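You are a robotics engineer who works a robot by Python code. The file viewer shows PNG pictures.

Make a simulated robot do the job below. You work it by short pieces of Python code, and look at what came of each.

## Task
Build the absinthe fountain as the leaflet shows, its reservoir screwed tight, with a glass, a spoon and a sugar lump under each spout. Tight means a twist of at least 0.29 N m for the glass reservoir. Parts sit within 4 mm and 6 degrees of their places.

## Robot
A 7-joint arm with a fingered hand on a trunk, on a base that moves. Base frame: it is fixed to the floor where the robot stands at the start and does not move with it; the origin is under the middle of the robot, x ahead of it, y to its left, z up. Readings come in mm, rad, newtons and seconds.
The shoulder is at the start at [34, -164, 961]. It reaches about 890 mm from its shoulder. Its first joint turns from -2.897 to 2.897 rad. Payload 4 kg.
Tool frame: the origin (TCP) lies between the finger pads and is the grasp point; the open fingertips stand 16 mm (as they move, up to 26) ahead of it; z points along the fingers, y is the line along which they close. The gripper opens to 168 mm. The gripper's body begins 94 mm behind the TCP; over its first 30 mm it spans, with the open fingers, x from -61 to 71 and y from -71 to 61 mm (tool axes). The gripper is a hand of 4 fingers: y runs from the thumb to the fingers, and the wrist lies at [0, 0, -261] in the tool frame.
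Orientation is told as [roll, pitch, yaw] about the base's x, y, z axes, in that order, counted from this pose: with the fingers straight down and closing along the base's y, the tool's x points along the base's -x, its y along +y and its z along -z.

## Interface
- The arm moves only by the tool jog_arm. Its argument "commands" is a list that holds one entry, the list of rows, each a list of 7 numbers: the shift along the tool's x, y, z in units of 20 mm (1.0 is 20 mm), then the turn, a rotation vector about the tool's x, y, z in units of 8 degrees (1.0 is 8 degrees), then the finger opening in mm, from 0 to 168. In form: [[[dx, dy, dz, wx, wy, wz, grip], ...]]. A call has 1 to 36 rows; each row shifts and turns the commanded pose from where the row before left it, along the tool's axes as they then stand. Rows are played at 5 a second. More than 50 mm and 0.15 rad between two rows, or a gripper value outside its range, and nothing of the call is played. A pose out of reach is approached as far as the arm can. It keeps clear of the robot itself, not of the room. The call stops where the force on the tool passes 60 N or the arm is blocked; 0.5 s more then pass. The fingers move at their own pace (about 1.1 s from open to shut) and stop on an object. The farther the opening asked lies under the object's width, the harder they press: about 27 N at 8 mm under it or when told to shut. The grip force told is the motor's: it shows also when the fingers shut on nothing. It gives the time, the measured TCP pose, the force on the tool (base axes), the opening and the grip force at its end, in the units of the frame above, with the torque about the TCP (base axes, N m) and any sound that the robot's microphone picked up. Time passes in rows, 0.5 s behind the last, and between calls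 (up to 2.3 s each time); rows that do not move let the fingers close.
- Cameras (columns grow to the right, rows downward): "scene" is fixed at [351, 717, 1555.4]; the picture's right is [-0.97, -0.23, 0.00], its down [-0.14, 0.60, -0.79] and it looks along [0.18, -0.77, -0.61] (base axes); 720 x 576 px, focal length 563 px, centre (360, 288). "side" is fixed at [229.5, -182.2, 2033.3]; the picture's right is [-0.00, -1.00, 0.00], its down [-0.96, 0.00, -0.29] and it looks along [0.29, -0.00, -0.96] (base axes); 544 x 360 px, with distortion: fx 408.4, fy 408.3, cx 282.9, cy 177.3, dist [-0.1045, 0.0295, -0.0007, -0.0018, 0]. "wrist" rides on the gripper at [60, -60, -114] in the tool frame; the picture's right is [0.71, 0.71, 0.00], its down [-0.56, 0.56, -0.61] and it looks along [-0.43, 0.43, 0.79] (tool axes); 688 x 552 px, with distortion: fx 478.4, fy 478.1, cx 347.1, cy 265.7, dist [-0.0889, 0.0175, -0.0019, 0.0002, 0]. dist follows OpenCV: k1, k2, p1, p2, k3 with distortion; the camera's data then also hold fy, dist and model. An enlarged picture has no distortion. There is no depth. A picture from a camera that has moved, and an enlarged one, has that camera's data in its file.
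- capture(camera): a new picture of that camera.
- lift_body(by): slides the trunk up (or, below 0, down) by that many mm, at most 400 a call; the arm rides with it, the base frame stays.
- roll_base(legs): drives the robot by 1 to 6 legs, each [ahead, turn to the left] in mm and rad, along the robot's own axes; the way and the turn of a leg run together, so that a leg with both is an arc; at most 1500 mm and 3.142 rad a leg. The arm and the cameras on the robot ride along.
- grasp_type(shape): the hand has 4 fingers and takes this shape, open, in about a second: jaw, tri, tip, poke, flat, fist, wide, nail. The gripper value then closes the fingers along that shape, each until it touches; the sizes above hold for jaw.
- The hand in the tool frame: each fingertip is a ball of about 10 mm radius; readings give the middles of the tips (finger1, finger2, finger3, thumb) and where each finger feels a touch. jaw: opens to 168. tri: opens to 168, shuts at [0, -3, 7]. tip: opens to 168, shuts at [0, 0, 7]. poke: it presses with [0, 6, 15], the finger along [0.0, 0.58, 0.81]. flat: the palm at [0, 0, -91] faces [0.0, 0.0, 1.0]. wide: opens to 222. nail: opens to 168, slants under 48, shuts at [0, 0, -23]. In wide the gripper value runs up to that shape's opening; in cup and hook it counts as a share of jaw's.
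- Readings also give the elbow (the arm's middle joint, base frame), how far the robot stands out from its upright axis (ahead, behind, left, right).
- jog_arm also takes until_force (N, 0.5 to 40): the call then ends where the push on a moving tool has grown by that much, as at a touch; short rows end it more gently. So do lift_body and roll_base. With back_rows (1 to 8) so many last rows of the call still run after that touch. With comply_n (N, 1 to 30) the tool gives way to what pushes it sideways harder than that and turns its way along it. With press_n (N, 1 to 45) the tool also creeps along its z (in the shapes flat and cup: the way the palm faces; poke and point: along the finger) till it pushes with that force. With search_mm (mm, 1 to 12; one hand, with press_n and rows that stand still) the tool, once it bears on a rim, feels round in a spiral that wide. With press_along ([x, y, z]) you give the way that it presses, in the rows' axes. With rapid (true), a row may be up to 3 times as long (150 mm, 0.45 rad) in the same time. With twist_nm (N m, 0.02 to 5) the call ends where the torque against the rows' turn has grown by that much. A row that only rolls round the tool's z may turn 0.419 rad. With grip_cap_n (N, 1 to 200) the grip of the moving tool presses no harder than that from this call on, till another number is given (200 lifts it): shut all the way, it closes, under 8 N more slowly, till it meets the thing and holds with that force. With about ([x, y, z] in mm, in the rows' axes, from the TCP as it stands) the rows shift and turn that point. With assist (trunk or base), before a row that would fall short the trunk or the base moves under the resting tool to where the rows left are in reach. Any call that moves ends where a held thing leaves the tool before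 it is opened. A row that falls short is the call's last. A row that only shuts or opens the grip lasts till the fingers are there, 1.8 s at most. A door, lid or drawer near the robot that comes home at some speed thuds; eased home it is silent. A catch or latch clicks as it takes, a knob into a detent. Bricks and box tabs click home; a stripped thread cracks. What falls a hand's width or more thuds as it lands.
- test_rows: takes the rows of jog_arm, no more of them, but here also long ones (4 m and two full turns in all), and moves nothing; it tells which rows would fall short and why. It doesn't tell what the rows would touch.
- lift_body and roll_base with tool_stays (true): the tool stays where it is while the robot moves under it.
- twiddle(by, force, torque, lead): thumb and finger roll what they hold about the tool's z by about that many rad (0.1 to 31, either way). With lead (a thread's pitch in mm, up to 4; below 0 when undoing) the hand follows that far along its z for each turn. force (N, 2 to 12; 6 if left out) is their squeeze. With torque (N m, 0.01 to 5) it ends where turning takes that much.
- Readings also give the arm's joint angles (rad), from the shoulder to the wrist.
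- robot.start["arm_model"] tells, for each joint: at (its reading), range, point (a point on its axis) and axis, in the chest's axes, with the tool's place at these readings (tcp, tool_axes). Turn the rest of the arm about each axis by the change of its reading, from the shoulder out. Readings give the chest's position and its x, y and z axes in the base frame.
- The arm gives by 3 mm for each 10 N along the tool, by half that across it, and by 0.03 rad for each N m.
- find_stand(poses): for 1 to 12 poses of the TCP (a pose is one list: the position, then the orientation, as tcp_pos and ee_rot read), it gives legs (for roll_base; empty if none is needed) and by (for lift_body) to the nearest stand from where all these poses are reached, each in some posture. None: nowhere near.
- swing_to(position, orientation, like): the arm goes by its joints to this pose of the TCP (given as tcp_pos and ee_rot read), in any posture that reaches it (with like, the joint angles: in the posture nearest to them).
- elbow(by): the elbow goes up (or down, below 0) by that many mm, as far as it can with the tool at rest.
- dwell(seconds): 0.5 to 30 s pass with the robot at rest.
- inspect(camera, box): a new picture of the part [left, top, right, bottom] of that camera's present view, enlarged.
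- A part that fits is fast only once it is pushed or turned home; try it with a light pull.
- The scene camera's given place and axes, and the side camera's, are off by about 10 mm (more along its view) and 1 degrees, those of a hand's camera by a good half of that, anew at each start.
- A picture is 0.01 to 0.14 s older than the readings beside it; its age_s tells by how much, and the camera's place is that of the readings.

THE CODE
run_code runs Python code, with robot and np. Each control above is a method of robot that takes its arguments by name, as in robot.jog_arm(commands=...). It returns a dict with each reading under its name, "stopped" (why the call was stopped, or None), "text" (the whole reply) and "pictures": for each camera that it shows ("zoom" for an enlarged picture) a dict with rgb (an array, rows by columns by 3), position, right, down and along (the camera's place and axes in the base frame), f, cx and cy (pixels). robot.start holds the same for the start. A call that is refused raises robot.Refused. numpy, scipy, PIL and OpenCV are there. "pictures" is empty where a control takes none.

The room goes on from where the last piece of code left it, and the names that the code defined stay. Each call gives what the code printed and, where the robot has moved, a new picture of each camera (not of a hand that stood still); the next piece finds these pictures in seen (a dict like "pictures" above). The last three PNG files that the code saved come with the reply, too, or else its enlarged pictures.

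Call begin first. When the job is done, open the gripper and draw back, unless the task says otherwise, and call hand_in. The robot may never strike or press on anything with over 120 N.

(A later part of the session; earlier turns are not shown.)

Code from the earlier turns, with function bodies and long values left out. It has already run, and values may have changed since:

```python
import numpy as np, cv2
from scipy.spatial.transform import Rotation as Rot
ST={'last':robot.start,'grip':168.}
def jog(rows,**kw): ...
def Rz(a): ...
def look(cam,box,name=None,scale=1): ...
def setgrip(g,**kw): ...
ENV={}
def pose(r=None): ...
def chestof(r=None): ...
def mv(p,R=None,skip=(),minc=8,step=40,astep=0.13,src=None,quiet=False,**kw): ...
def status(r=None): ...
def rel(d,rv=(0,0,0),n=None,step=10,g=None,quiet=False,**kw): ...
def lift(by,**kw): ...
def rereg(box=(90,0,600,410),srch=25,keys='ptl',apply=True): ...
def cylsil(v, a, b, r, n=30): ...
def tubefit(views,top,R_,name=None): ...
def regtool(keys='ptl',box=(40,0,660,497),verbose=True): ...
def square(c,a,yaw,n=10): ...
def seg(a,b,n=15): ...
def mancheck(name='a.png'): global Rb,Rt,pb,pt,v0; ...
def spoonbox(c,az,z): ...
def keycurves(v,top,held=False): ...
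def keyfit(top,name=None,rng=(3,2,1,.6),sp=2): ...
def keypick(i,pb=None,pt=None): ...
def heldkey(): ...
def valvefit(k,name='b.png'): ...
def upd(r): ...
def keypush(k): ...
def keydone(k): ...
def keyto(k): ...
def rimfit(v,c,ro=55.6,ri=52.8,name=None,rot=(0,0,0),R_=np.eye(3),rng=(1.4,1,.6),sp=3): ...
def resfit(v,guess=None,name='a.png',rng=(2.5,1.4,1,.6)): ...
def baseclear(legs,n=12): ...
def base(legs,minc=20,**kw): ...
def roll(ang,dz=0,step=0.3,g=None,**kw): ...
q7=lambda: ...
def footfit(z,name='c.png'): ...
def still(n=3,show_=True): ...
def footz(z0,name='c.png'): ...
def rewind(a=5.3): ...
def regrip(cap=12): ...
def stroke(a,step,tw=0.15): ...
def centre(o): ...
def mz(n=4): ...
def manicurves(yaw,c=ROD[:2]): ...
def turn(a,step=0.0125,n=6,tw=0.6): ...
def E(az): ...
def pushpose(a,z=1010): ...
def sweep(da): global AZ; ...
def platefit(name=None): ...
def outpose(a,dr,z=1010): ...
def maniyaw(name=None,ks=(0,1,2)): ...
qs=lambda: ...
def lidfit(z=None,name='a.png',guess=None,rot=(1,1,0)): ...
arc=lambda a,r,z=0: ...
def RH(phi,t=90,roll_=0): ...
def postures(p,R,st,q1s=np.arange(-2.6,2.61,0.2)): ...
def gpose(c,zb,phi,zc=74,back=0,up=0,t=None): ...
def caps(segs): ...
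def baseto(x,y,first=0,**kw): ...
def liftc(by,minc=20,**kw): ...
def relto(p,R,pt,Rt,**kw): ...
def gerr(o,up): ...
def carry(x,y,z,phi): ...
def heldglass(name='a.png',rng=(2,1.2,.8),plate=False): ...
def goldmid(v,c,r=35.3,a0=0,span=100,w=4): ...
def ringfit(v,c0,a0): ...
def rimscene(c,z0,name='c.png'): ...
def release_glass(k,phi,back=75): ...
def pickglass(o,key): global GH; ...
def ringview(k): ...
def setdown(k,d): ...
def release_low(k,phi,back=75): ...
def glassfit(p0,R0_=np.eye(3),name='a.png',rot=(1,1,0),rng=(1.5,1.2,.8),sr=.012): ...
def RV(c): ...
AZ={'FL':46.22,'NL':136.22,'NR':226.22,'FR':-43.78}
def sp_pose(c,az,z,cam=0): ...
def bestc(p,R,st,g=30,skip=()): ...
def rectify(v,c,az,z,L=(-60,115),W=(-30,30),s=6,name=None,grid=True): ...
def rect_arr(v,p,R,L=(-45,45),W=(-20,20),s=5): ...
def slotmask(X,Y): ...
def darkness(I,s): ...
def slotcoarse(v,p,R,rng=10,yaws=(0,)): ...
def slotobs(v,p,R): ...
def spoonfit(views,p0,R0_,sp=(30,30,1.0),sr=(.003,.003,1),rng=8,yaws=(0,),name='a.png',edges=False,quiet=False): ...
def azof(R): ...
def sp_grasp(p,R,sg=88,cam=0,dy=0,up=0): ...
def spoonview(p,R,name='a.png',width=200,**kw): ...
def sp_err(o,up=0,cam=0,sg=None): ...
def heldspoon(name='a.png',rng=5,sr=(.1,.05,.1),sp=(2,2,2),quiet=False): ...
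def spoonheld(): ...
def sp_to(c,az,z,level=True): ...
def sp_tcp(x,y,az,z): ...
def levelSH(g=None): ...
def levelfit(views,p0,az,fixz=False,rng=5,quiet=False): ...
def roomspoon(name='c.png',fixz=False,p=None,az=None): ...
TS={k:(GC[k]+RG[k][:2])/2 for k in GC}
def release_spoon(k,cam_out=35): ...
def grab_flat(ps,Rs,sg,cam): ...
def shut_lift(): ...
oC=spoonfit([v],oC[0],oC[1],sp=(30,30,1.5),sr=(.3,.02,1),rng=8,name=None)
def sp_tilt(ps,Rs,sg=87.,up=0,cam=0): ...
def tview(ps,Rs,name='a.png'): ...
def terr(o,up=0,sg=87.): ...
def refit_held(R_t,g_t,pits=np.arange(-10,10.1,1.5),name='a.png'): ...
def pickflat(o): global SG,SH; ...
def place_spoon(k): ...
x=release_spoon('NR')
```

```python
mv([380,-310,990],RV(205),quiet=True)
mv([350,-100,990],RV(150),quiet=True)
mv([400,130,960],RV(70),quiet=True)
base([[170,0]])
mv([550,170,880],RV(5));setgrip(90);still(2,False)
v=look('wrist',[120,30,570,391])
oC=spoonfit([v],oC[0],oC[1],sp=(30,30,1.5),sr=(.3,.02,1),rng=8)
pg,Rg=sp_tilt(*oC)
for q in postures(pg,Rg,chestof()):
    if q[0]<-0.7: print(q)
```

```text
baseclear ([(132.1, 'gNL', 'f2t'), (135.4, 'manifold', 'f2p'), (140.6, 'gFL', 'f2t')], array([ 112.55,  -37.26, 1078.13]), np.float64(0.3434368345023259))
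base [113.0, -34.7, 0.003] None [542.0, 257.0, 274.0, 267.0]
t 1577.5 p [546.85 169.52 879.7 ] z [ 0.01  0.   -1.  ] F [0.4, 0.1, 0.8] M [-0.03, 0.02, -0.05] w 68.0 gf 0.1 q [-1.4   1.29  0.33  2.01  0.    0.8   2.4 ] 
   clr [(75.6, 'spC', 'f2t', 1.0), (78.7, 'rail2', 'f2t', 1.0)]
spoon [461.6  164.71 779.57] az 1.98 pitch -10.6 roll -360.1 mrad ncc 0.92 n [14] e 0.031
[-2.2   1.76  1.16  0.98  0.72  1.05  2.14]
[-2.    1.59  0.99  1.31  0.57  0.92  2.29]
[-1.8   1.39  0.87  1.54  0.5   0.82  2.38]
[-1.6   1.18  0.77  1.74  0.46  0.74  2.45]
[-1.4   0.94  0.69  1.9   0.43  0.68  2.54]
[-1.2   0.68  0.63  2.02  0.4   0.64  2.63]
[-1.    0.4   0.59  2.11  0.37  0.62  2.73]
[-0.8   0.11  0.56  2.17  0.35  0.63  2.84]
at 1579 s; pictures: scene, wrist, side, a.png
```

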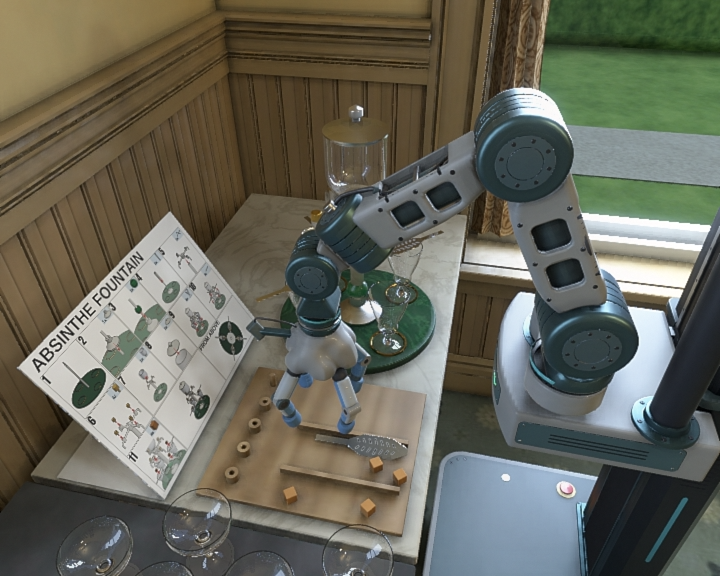

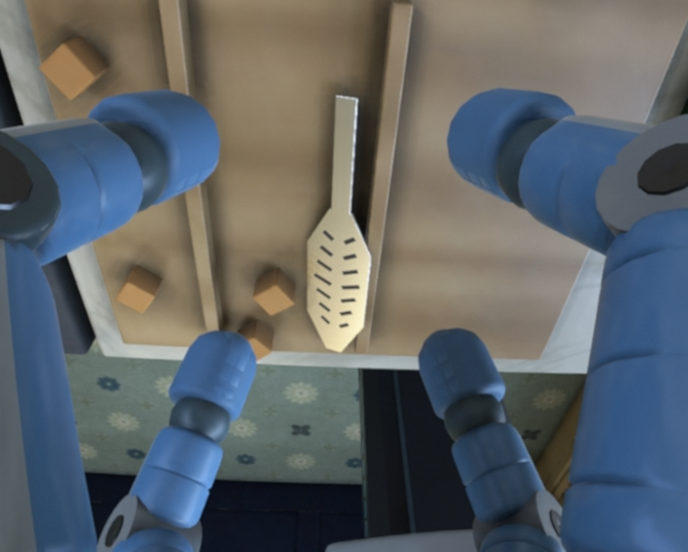

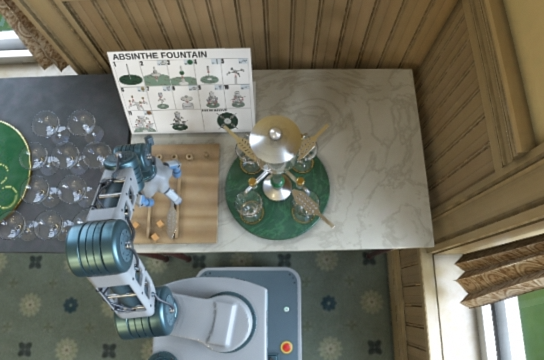

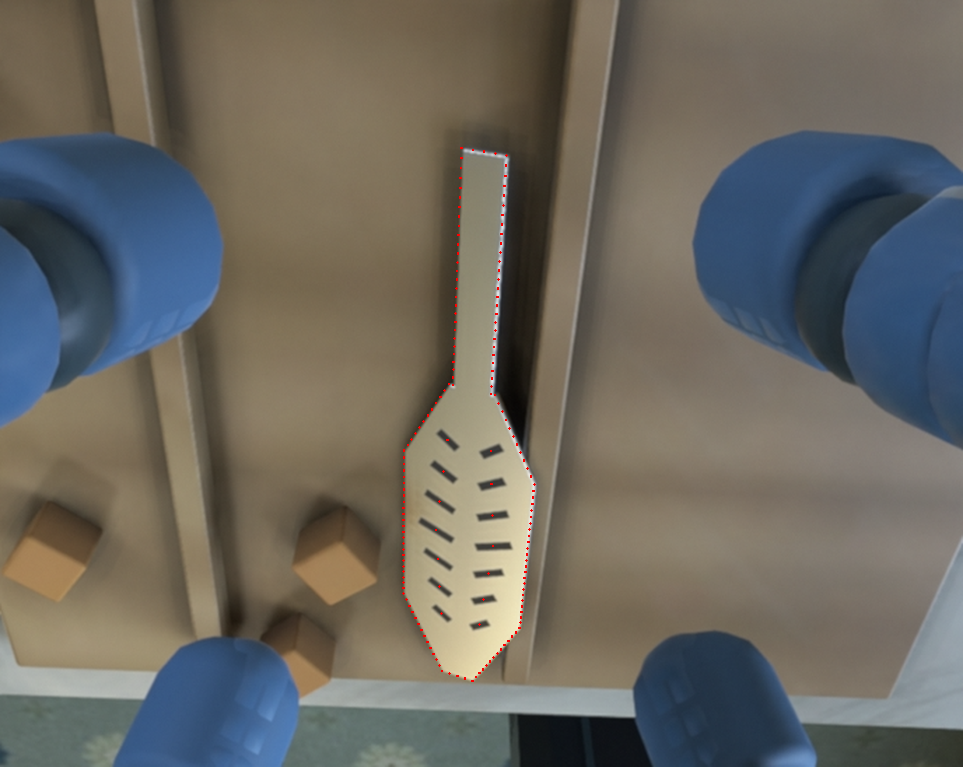

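```python
setgrip(22);SG=85.5
mv(*sp_tilt(*oC,sg=SG,up=55),quiet=True)
mv(*sp_tilt(*oC,sg=SG,up=22),step=12,minc=0);still(2,False)
o=tview(*oC,name=None);d,rv=terr(o,6,SG);print(d,rv*1000);rel(d,rv,step=4,quiet=True,until_force=2);still(2,False)
o=tview(o[0],o[1],None);d,rv=terr(o,-1.5,SG);print(d,rv*1000)
rel(d,step=0.8,quiet=True,until_force=1.5);still(2)
o=tview(o[0],o[1]);print(terr(o,0,SG),'top in tool',o[3].T@(o[0]+o[1][:,0]*SG-o[2]))
```

```text
t 1582.7 p [546.24 180.72 814.1 ] z [ 0.   -0.36 -0.93] F [-0.1, -0.2, 0.5] M [0.02, 0.03, -0.01] w 21.2 gf 0.0 q [-1.51  1.05  0.69  1.81  0.46  0.75  2.49] 
   clr [(4.8, 'spC', 'tht', 1.0), (18.6, 'board', 'tht', 1.0)]
spoon [461.48 164.64 779.46] az 2.04 pitch -9.7 roll -363.5 mrad ncc 0.95 n [13] e 0.046
[  1.16  -6.13 -15.34] [-7.96  0.74 -0.64]
spoon [461.47 165.58 779.76] az 1.92 pitch -8.4 roll -363.1 mrad ncc 0.97 n [14] e 0.023
[ 0.39 -2.67 -5.38] [ 2.64  1.26 -2.57]
t 1587.4 p [549.34 173.22 791.8 ] z [ 0.01 -0.37 -0.93] F [0.5, 0.2, 0.4] M [0.02, 0.0, -0.02] w 22.0 gf 0.2 q [-1.5   1.05  0.74  1.82  0.45  0.69  2.5 ] STOP: stopped in row 8: the force on the tool changed by as much as was asked; the commanded pose now lies on the row's line, as far along as the tool got
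    touch : [None, None, None, [-6.3, -20.9, 17.7]]
    stopped in row 8 : the force on the tool changed by as much as was asked; the commanded pose now lies on the row's line, as far along as the tool got
t 1587.9 p [549.44 173.22 791.9 ] z [ 0.01 -0.37 -0.93] F [-0.47, 0.16, 0.68] M [0.03, -0.01, 0.0] w 22.3 gf 0.0 q [-1.5   1.05  0.74  1.82  0.45  0.69  2.5 ] 
    touch : [None, None, None, [-6.0, -21.8, 18.6]]
spoon [461.92 164.3  780.04] az 1.96 pitch -8.0 roll -363.3 mrad ncc 0.98 n [14] e 0.027
(array([-0.19,  0.23, -0.12]), array([ 0.,  0., -0.])) top in tool [-0.38 -0.06 15.53]
at 1588 s; pictures: scene, wrist, side, a.png
```

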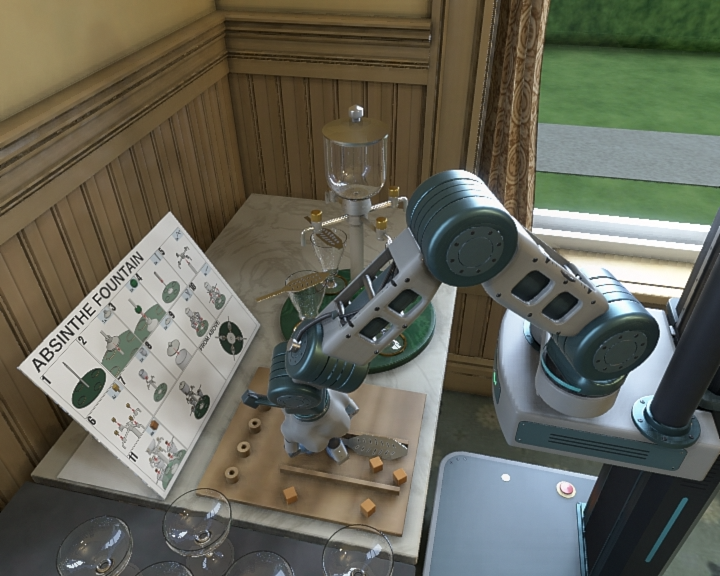

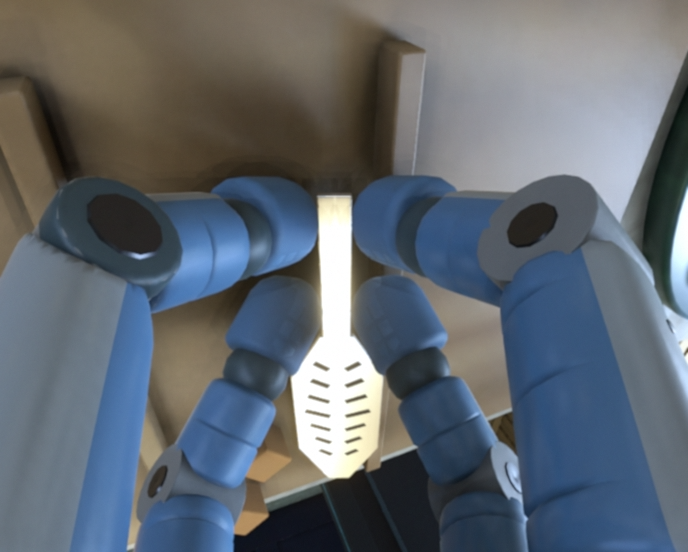

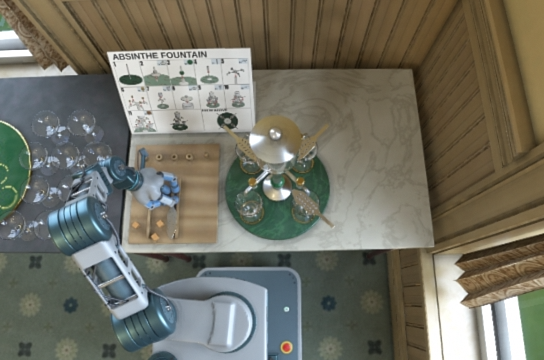

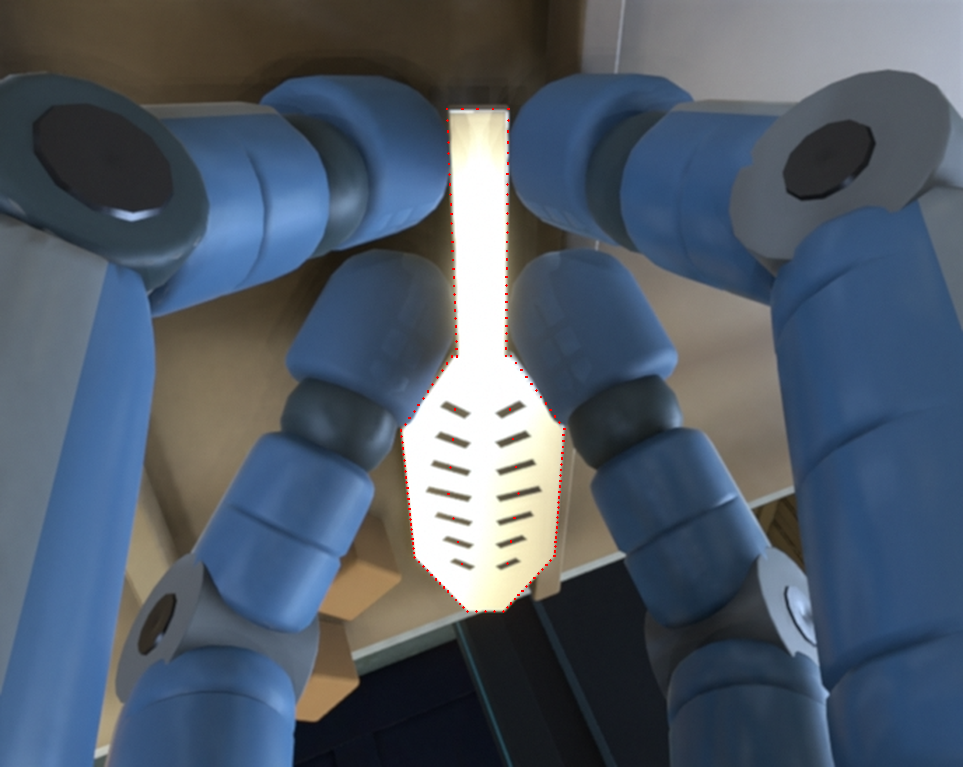

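```python
SH=[o[3].T@(o[0]-o[2]),o[3].T@o[1]]
setgrip(0,grip_cap_n=5);still(8)
rel([0,0,12],step=6,quiet=True);still(2)
h=refit_held(RV(0).T,np.array([0,0,15.7]),pits=np.arange(-10,10.1,1.));print(Rot.from_matrix(RV(0)@SH[1]).as_rotvec()*57.3)
```

```text
t 1591.0 p [549.44 173.22 791.7 ] z [ 0.01 -0.36 -0.93] F [0.22, -0.11, 0.2] M [-0.01, -0.05, 0.01] w 3.1 gf 5.5 q [-1.5   1.05  0.74  1.82  0.45  0.69  2.5 ] 
    touch : [[11.0, -3.9, 16.2], [-4.4, 10.9, 15.7], [-10.4, 4.8, 17.0], [5.0, -12.1, 16.0]]
t 1592.2 p [548.94 173.12 805.2 ] z [ 0.01 -0.36 -0.93] F [0.1, 0.2, -0.08] M [-0.03, -0.02, 0.01] w 3.1 gf 4.7 q [-1.5   1.05  0.7   1.83  0.46  0.72  2.48] 
    touch : [[10.7, -4.5, 16.1], [-4.1, 10.4, 14.7], [-10.5, 5.3, 16.0], [4.7, -12.5, 16.1]]
ncc 0.95965445 pitch deg 1.0
held spoon [462.38 164.71 792.31] az 2.07 pitch -28.4 roll -378.6 ncc 0.96 n 14 e 0.027 grip pt in tool [-0.01 -0.24 15.45] tcp [547.51 173.26 804.33]
[-0.89  1.19  0.43]
at 1592 s; pictures: scene, wrist, side, a.png
```

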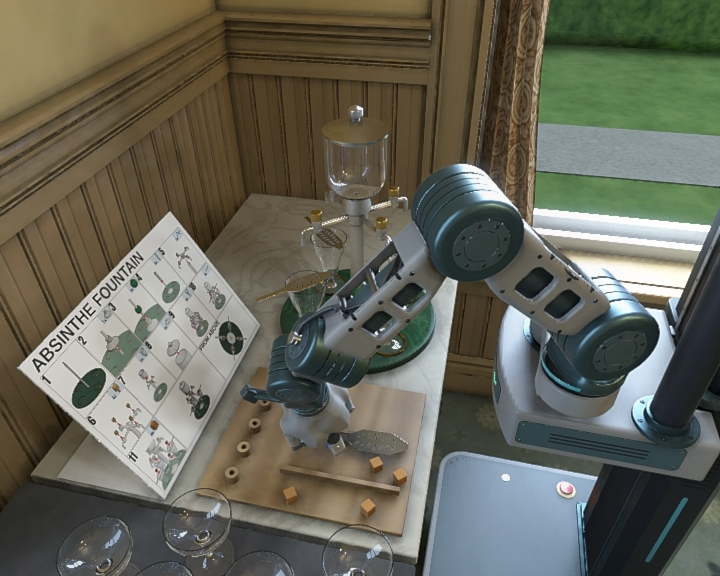

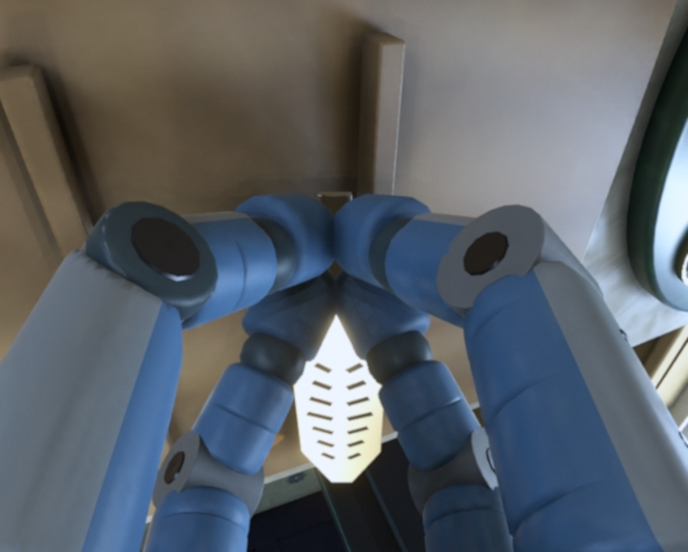

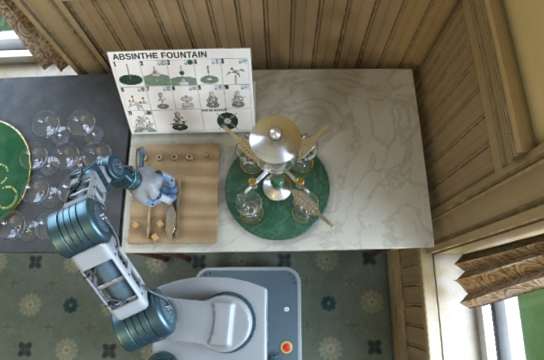

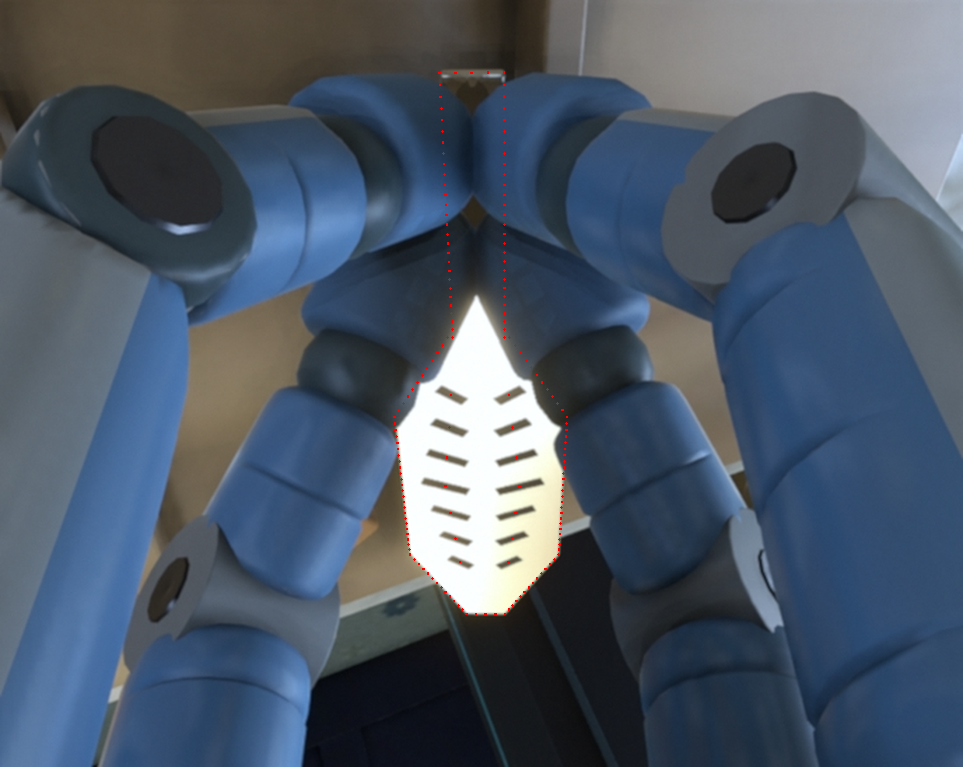

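```python
ENV.pop('spC');spoonheld()
p,R=pose();mv(p+[15,0,20],step=12,quiet=True,minc=-2)
mv(*sp_tcp(590,150,20,812),step=20,astep=.08,quiet=True)
mv(*sp_tcp(550,160,85,812),step=20,astep=.1,quiet=True)
mv(*sp_tcp(490,130,140,812),step=20,astep=.1);still(2)
h=refit_held(RV(0).T,np.array([0,0,15.6]),pits=np.arange(-10,10.1,1.),name=None);print(Rot.from_matrix(RV(0)@SH[1]).as_rotvec()*57.3)
upd(robot.dwell(seconds=6));status()
h=refit_held(RV(0).T,np.array([0,0,15.6]),pits=np.arange(-10,10.1,1.));print(Rot.from_matrix(RV(0)@SH[1]).as_rotvec()*57.3)
```

```text
t 1600.4 p [489.09 129.06 825.4 ] z [-0.02  0.   -1.  ] F [0.3, -0.8, 0.2] M [0.06, -0.02, -0.03] w 3.2 gf 4.8 q [-1.36  1.36  0.32  2.3  -0.    0.55 -0.08] 
    touch : [[9.7, -2.6, 14.2], [-3.0, 9.8, 13.1], [-9.7, 4.5, 14.1], [4.5, -10.2, 13.7]]
   clr [(21.6, 'rail2', 'held', 0.77), (33.5, 'board', 'held', 0.92)]
t 1600.8 p [489.09 129.16 825.3 ] z [-0.02  0.   -1.  ] F [0.0, -0.25, -0.38] M [0.05, 0.03, 0.03] w 3.2 gf 5.3 q [-1.36  1.36  0.32  2.3  -0.    0.55 -0.08] 
    touch : [[8.8, -3.7, 13.9], [-2.9, 9.8, 12.8], [-9.7, 3.7, 14.0], [3.9, -9.7, 13.5]]
ncc 0.59773755 pitch deg 0.0
held spoon [555.35  74.48 810.54] az 140.19 pitch 17.6 roll -108.0 ncc 0.60 n 14 e 0.029 grip pt in tool [-0.19  0.28 15.29] tcp [489.75 129.32 827.33]
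[-6.88  0.18  0.22]
t 1606.8 p [489.09 129.16 825.3 ] z [-0.02  0.   -1.  ] F [-0.02, -0.07, -0.14] M [0.0, 0.0, 0.0] w 3.2 gf 4.5 q [-1.36  1.36  0.32  2.3  -0.    0.55 -0.07] 
    touch : [[8.8, -2.5, 14.6], [-3.0, 10.4, 13.0], [-9.8, 3.6, 13.0], [4.0, -10.7, 14.8]]
ncc 0.5996619 pitch deg 0.0
held spoon [555.24  74.45 810.64] az 140.17 pitch 18.1 roll -107.5 ncc 0.60 n 14 e 0.029 grip pt in tool [-0.11  0.16 15.14] tcp [489.79 129.24 827.33]
[-6.87  0.15  0.25]
at 1607 s; pictures: scene, wrist, side, a.png
```

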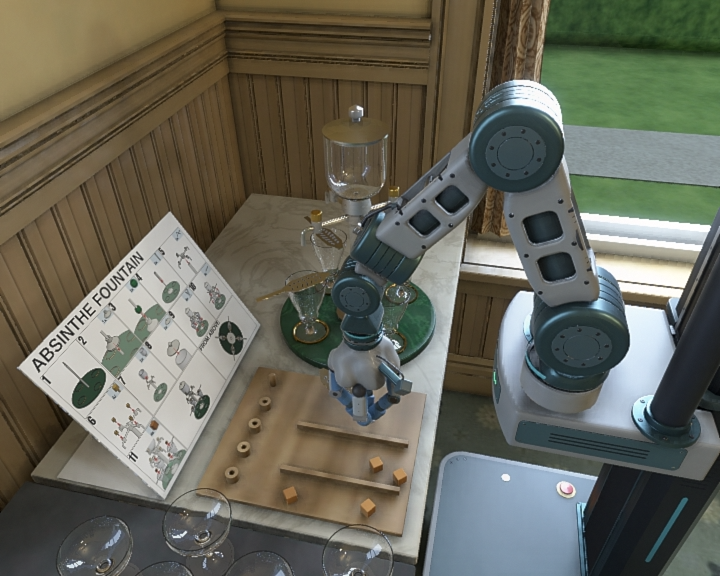

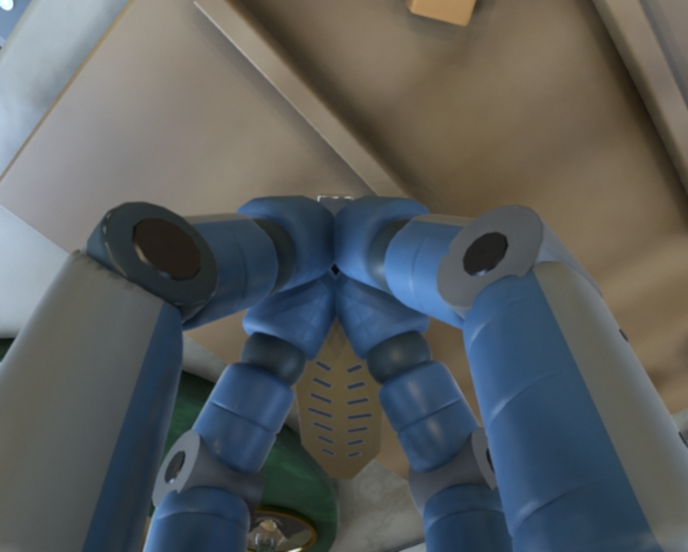

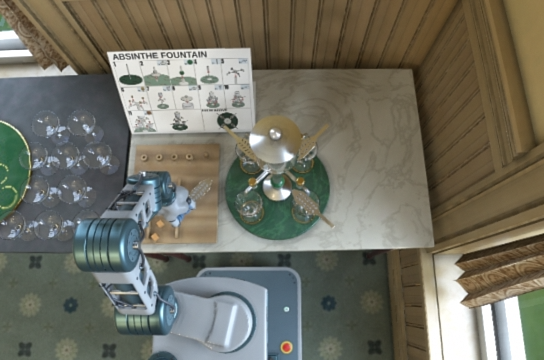

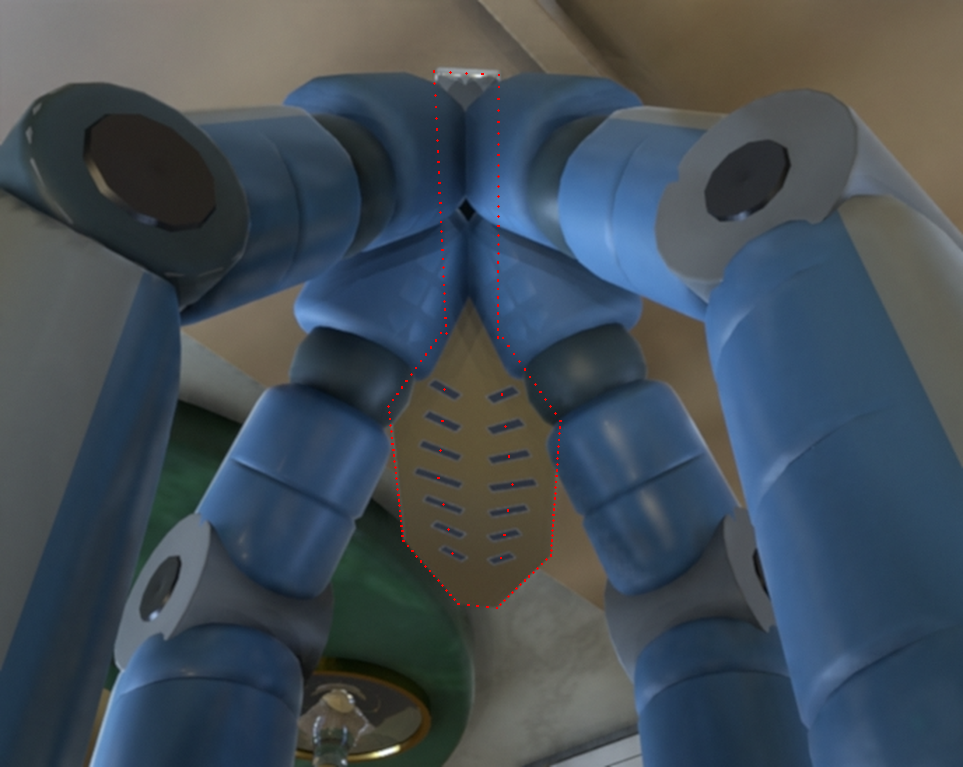

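```python
spoonheld()
mv(*sp_tcp(480,90,170,806),step=15,quiet=True)
mv(*sp_tcp(480,90,170,784),step=8,minc=0,quiet=True)
rel([0,0,-16],step=1,until_force=1.5,quiet=True);still(2)
jog([[0,0,0,0,0,0,g_] for g_ in (4,8,12,16,20,24,28,36)]);ST['held']=None
rel([0,0,20],step=6,quiet=True);still(2);assert not ST['last'].get('touch')
mv([480,90,822],RV(170),quiet=True);still(2,False)
o=spoonview(np.array([480,90,773.3])-E(170)*85.5,Rz(170),sp=(30,30,5),yaws=(-3,0,3),name='b.png')
g=pickflat(o)
```

```text
t 1611.7 p [479.13  89.85 789.5 ] z [-0.02 -0.11 -0.99] F [0.4, -0.1, 1.5] M [0.0, -0.02, 0.02] w 3.0 gf 5.3 q [-1.32  1.31  0.42  2.37  0.12  0.37 -0.63] STOP: stopped in row 11: the force on the tool changed by as much as was asked; the commanded pose now lies on the row's line, as far along as the tool got
    touch : [[10.0, -2.3, 14.7], [-3.5, 9.4, 12.8], [-10.2, 4.0, 14.6], [4.1, -9.9, 13.5]]
    stopped in row 11 : the force on the tool changed by as much as was asked; the commanded pose now lies on the row's line, as far along as the tool got
t 1612.1 p [479.13  89.85 789.5 ] z [-0.02 -0.11 -0.99] F [-0.02, -0.12, 0.39] M [0.0, 0.03, 0.02] w 3.5 gf 5.4 q [-1.32  1.31  0.42  2.37  0.12  0.37 -0.63] 
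    touch : [[9.7, -1.2, 14.9], [-2.7, 10.0, 12.9], [-10.6, 4.2, 13.8], [4.0, -10.1, 13.8]]
t 1616.6 p [478.83  90.95 809.  ] z [-0.02 -0.11 -0.99] F [-0.18, -0.21, -0.15] M [0.02, 0.02, -0.01] w 36.7 gf 0.1 q [-1.32  1.31  0.34  2.38  0.12  0.44 -0.64] 
spoon [560.53  73.37 773.86] az 169.91 pitch -0.7 roll 3.5 mrad ncc 0.94 n [14] e 0.030
spoon [562.7   72.32 772.78] az 169.82 pitch -0.3 roll 4.9 mrad ncc 0.91 n [14] e 0.031
[ 0.04 -0.1  -0.87] [ 0.95 -0.61 -5.11]
t 1622.6 p [478.73  87.45 787.7 ] z [ 0.01  0.01 -1.  ] F [-0.6, -1.2, 0.7] M [-0.03, -0.02, 0.01] w 36.8 gf 0.1 q [-1.31  1.46  0.4   2.4  -0.01  0.33 -0.75] STOP: stopped in row 9: the force on the tool changed by as much as was asked; the commanded pose now lies on the row's line, as far along as the tool got
    touch : [None, None, None, [-1.4, -28.8, 17.9]]
    stopped in row 9 : the force on the tool changed by as much as was asked; the commanded pose now lies on the row's line, as far along as the tool got
spoon [561.75  73.03 772.73] az 169.84 pitch -1.5 roll 6.3 mrad ncc 0.93 n [14] e 0.024
top in tool [ 0.12  0.46 15.41]
t 1626.5 p [477.73  88.45 788.7 ] z [ 0.01  0.01 -1.  ] F [0.36, 0.5, 3.21] M [0.0, -0.07, 0.03] w 2.8 gf 4.9 q [-1.31  1.46  0.4   2.4  -0.01  0.33 -0.75] 
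    touch : [[11.8, -5.5, 16.2], [-5.2, 12.3, 17.4], [-10.9, 2.8, 15.7], [3.6, -11.5, 16.1]]
held spoon [560.98  71.75 772.65] az 169.00 pitch -2.0 roll 8.2 ncc 0.95 n 14 e 0.025 grip pt in tool [ 0.38 -0.   15.67] tcp [477.13  87.68 788.14]
t 1627.9 p [479.53  88.26 802.5 ] z [ 0.01  0.   -1.  ] F [-0.05, 0.03, -0.16] M [-0.01, 0.02, 0.02] w 2.9 gf 5.5 q [-1.31  1.46  0.33  2.4  -0.01  0.4  -0.75] 
    touch : [[11.8, -4.7, 15.9], [-4.9, 10.7, 16.5], [-10.7, 4.1, 15.4], [3.9, -11.3, 16.5]]
ncc 0.9454618 pitch deg -1.0
held spoon [563.44  70.4  785.26] az 168.81 pitch 14.1 roll -3.0 ncc 0.95 n 14 e 0.025 grip pt in tool [ 0.28  0.05 15.78] tcp [479.61  86.65 802.24]
t 1634.9 p [479.03  88.55 809.2 ] z [ 0.01  0.   -1.  ] F [0.14, -0.17, 0.11] M [-0.02, 0.03, -0.01] w 2.9 gf 5.2 q [-1.3   1.45  0.3   2.41 -0.01  0.42 -0.74] 
    touch : [[12.5, -5.0, 16.1], [-4.5, 11.3, 17.1], [-10.9, 3.1, 16.4], [4.6, -10.6, 16.2]]
ncc 0.944384 pitch deg -1.0
held spoon [562.21  72.13 791.05] az 168.84 pitch 14.6 roll -5.5 ncc 0.95 n 14 e 0.027 grip pt in tool [ 0.19  0.11 15.87] tcp [478.27  88.38 808.17]
[ 0.06 -1.08 -0.79]
at 1635 s; pictures: scene, wrist, side, b.png, a.png
```

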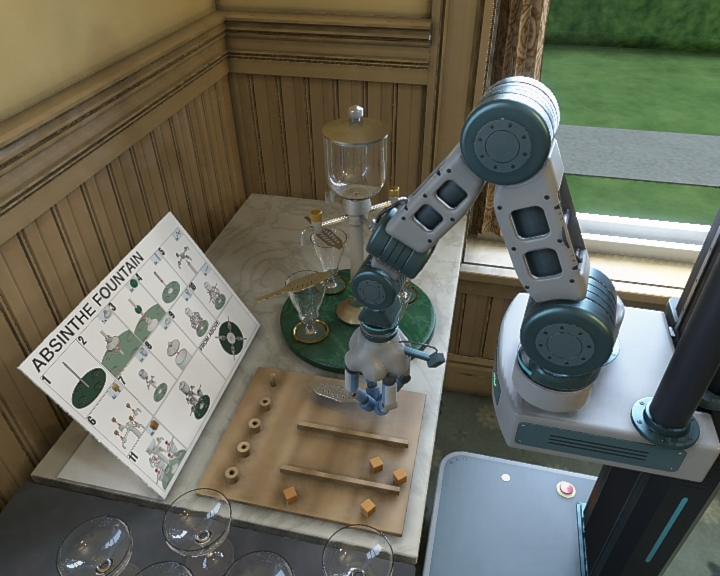

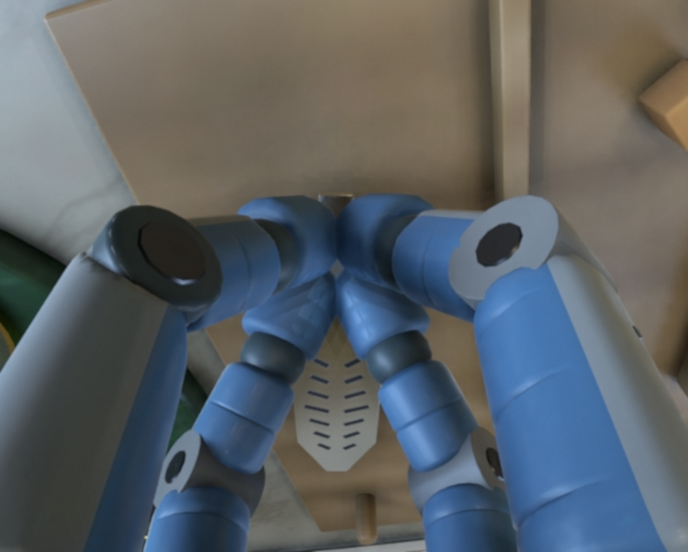

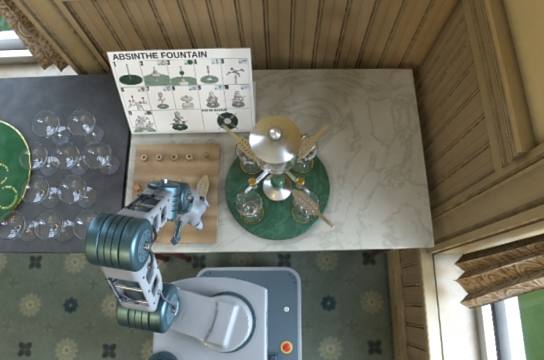

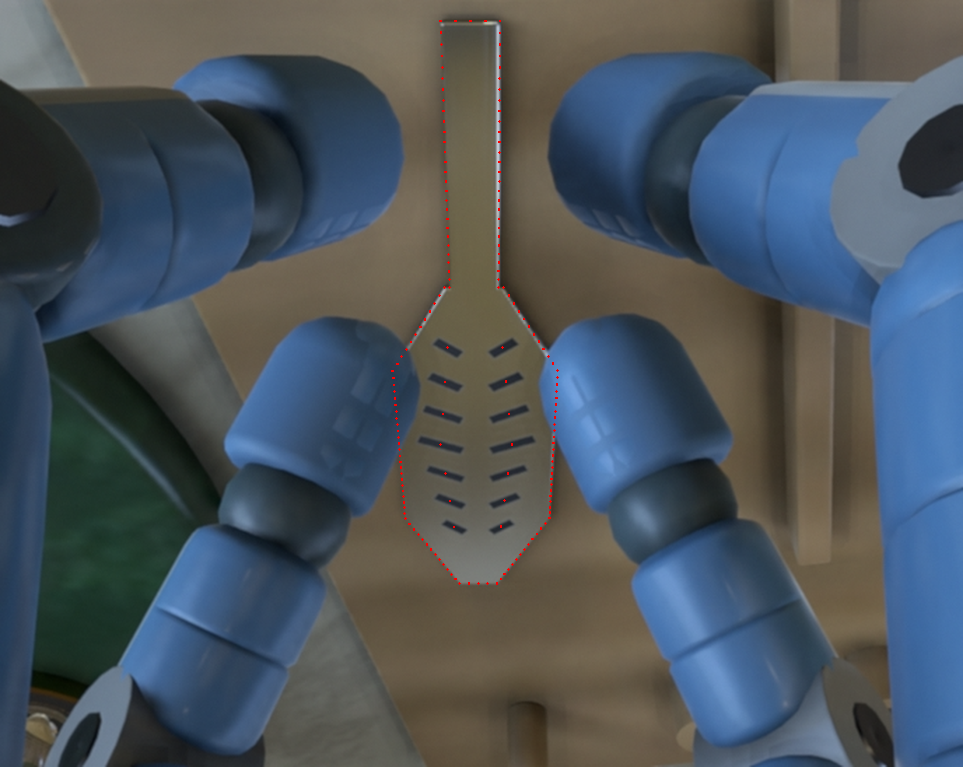

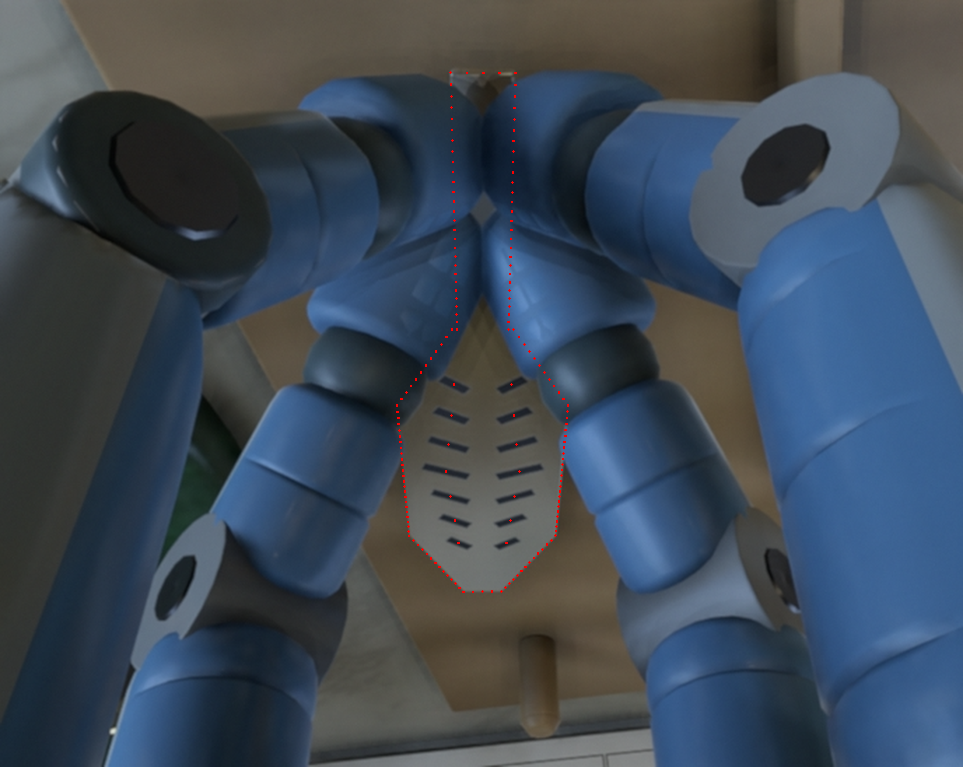

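```python
spoonheld()
mv(*sp_tcp(490,90,150,940),step=25,quiet=True)
base([[-70,0]])
mv(*sp_tcp(420,10,138,940),step=25)
h=heldspoon('a.png',sp=(.7,.7,.7))
x=place_spoon('NL')
```

```text
baseclear ([(74.7, 'gNL', 'held'), (82.7, 'gFL', 'held'), (98.3, 'spFL', 'held')], array([  43.15,  -36.41, 1077.21]), np.float64(0.3262456407321663))
base [44.3, -37.3, 0.009] None [439.0, 260.0, 267.0, 267.0]
t 1639.1 p [420.11  10.9  954.7 ] z [ 0.02 -0.01 -1.  ] F [-0.1, -0.1, -0.1] M [0.01, 0.01, 0.02] w 2.8 gf 4.9 q [-1.13  1.53 -0.12  2.27  0.    0.98 -0.46] 
    touch : [[12.4, -5.7, 15.9], [-4.5, 11.0, 16.7], [-11.3, 4.2, 16.5], [4.0, -10.8, 16.2]]
   clr [(25.9, 'gNL', 'held', 0.86), (49.5, 'manifold', 'held', 1.0)]
held spoon [483.11 -48.81 939.03] az 137.76 pitch 4.2 roll -5.9 ncc 0.88 n 14 e 0.028 grip pt in tool [ 0.09  0.24 15.89] tcp [419.32   8.73 955.28]
    scene at z0 [493.95 -87.41 136.8 ] n 4 ncc 0.40
    side at z0 [493.89 -87.1  136.7 ] n 13 ncc 0.89
level fit [493.86 -87.12 919.57 136.73]
[ 0.64 -0.01 -7.07] -0.5062613769025575
    scene at z0 [494.06 -87.17 137.1 ] n 5 ncc 0.37
    side at z0 [494.15 -87.74 136.64] n 13 ncc 0.88
level fit [494.   -87.74 913.2  137.06]
[ 0.5   0.61 -3.3 ]
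t 1645.3 p [433.64 -27.29 923.8 ] z [ 0.02 -0.02 -1.  ] F [0.36, -0.05, 0.85] M [-0.02, -0.04, 0.01] w 2.8 gf 4.8 q [-1.04  1.54 -0.02  2.28  0.01  0.85 -0.54] 
    touch : [[12.1, -4.8, 16.2], [-4.8, 11.5, 16.4], [-10.3, 4.5, 16.5], [3.9, -10.4, 15.5]]
    scene at z0 [494.33 -89.87 138.41] n 6 ncc 0.36
    side at z0 [494.55 -87.24 136.7 ] n 13 ncc 0.90
level fit [493.67 -87.43 910.8  137.7 ]
[-0.83 -0.3 ]
at 1645 s; pictures: scene, wrist, side, a.png, c.png
```

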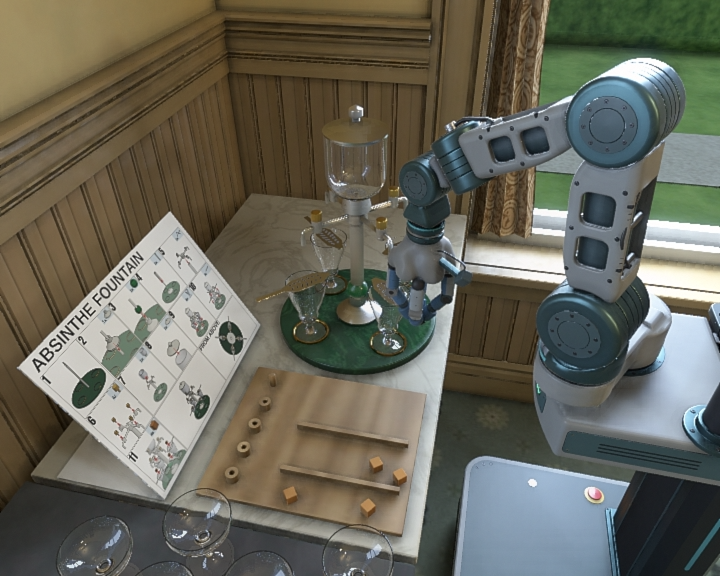

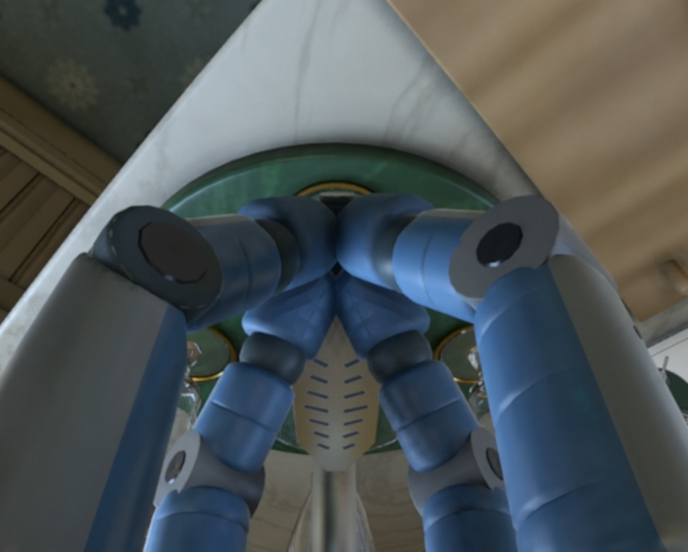

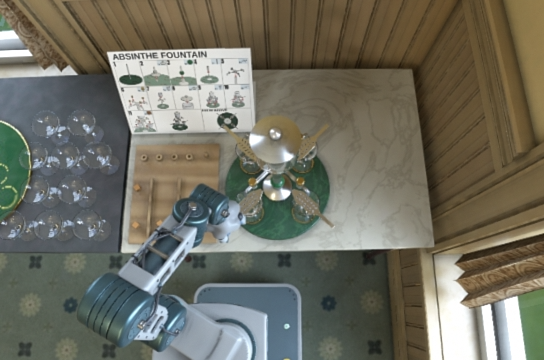

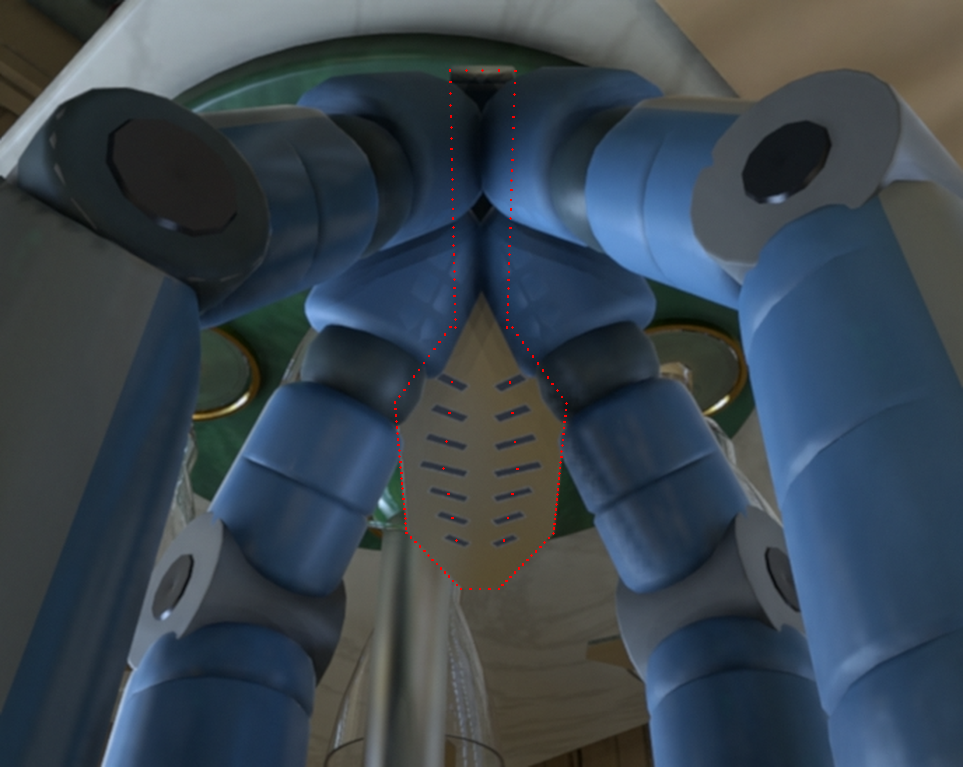

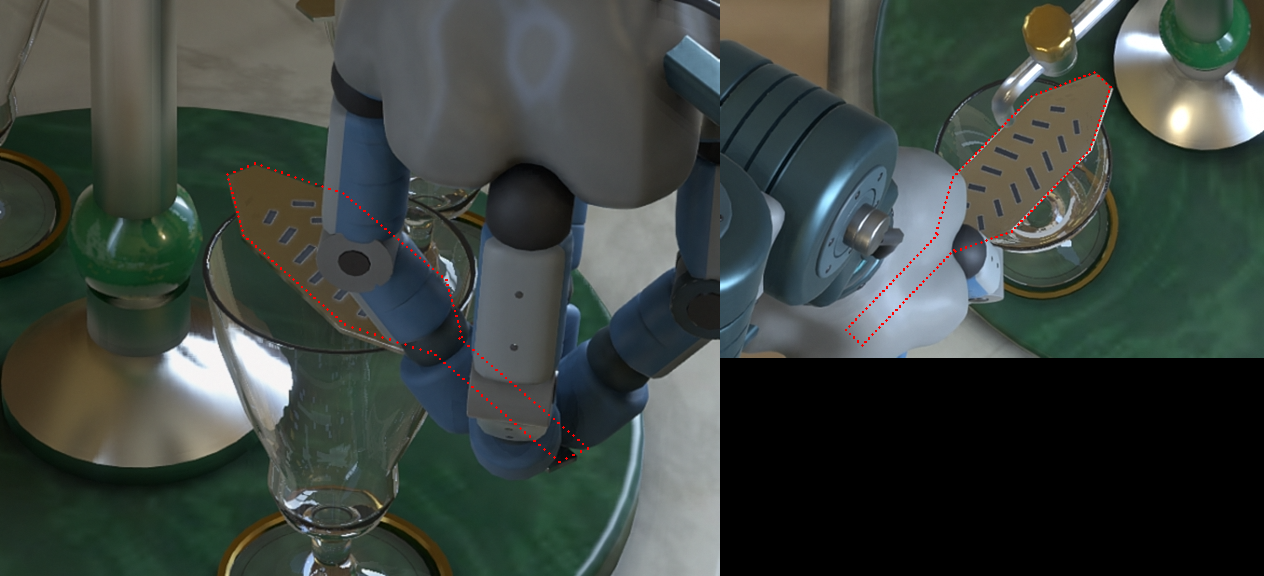

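```python
rel([0,0,0.8],n=2,quiet=True);still(3)
x=release_spoon('NL');print(x[:2]-TS['NL']);status()
```

```text
t 1646.8 p [433.44 -26.99 924.3 ] z [ 0.02 -0.01 -1.  ] F [0.0, -0.08, 0.36] M [-0.01, -0.06, 0.0] w 2.8 gf 5.5 q [-1.04  1.54 -0.02  2.28  0.    0.86 -0.54] 
    touch : [[12.1, -5.6, 16.4], [-4.4, 11.7, 16.6], [-12.0, 4.3, 14.7], [4.7, -10.7, 15.7]]
    scene at z0 [494.02 -86.07 137.08] n 6 ncc 0.31
    side at z0 [493.98 -86.56 136.94] n 14 ncc 0.91
level fit [493.82 -86.55 909.99 137.  ]
[-0.69  0.58]
t 1652.7 p [419.83 -13.6  957.6 ] z [ 0.02 -0.01 -1.  ] F [-0.17, -0.19, -0.06] M [0.01, -0.01, 0.04] w 70.1 gf 0.2 q [-1.07  1.55 -0.13  2.27  0.01  0.98 -0.52]
at 1653 s; pictures: scene, wrist, side, c.png
```

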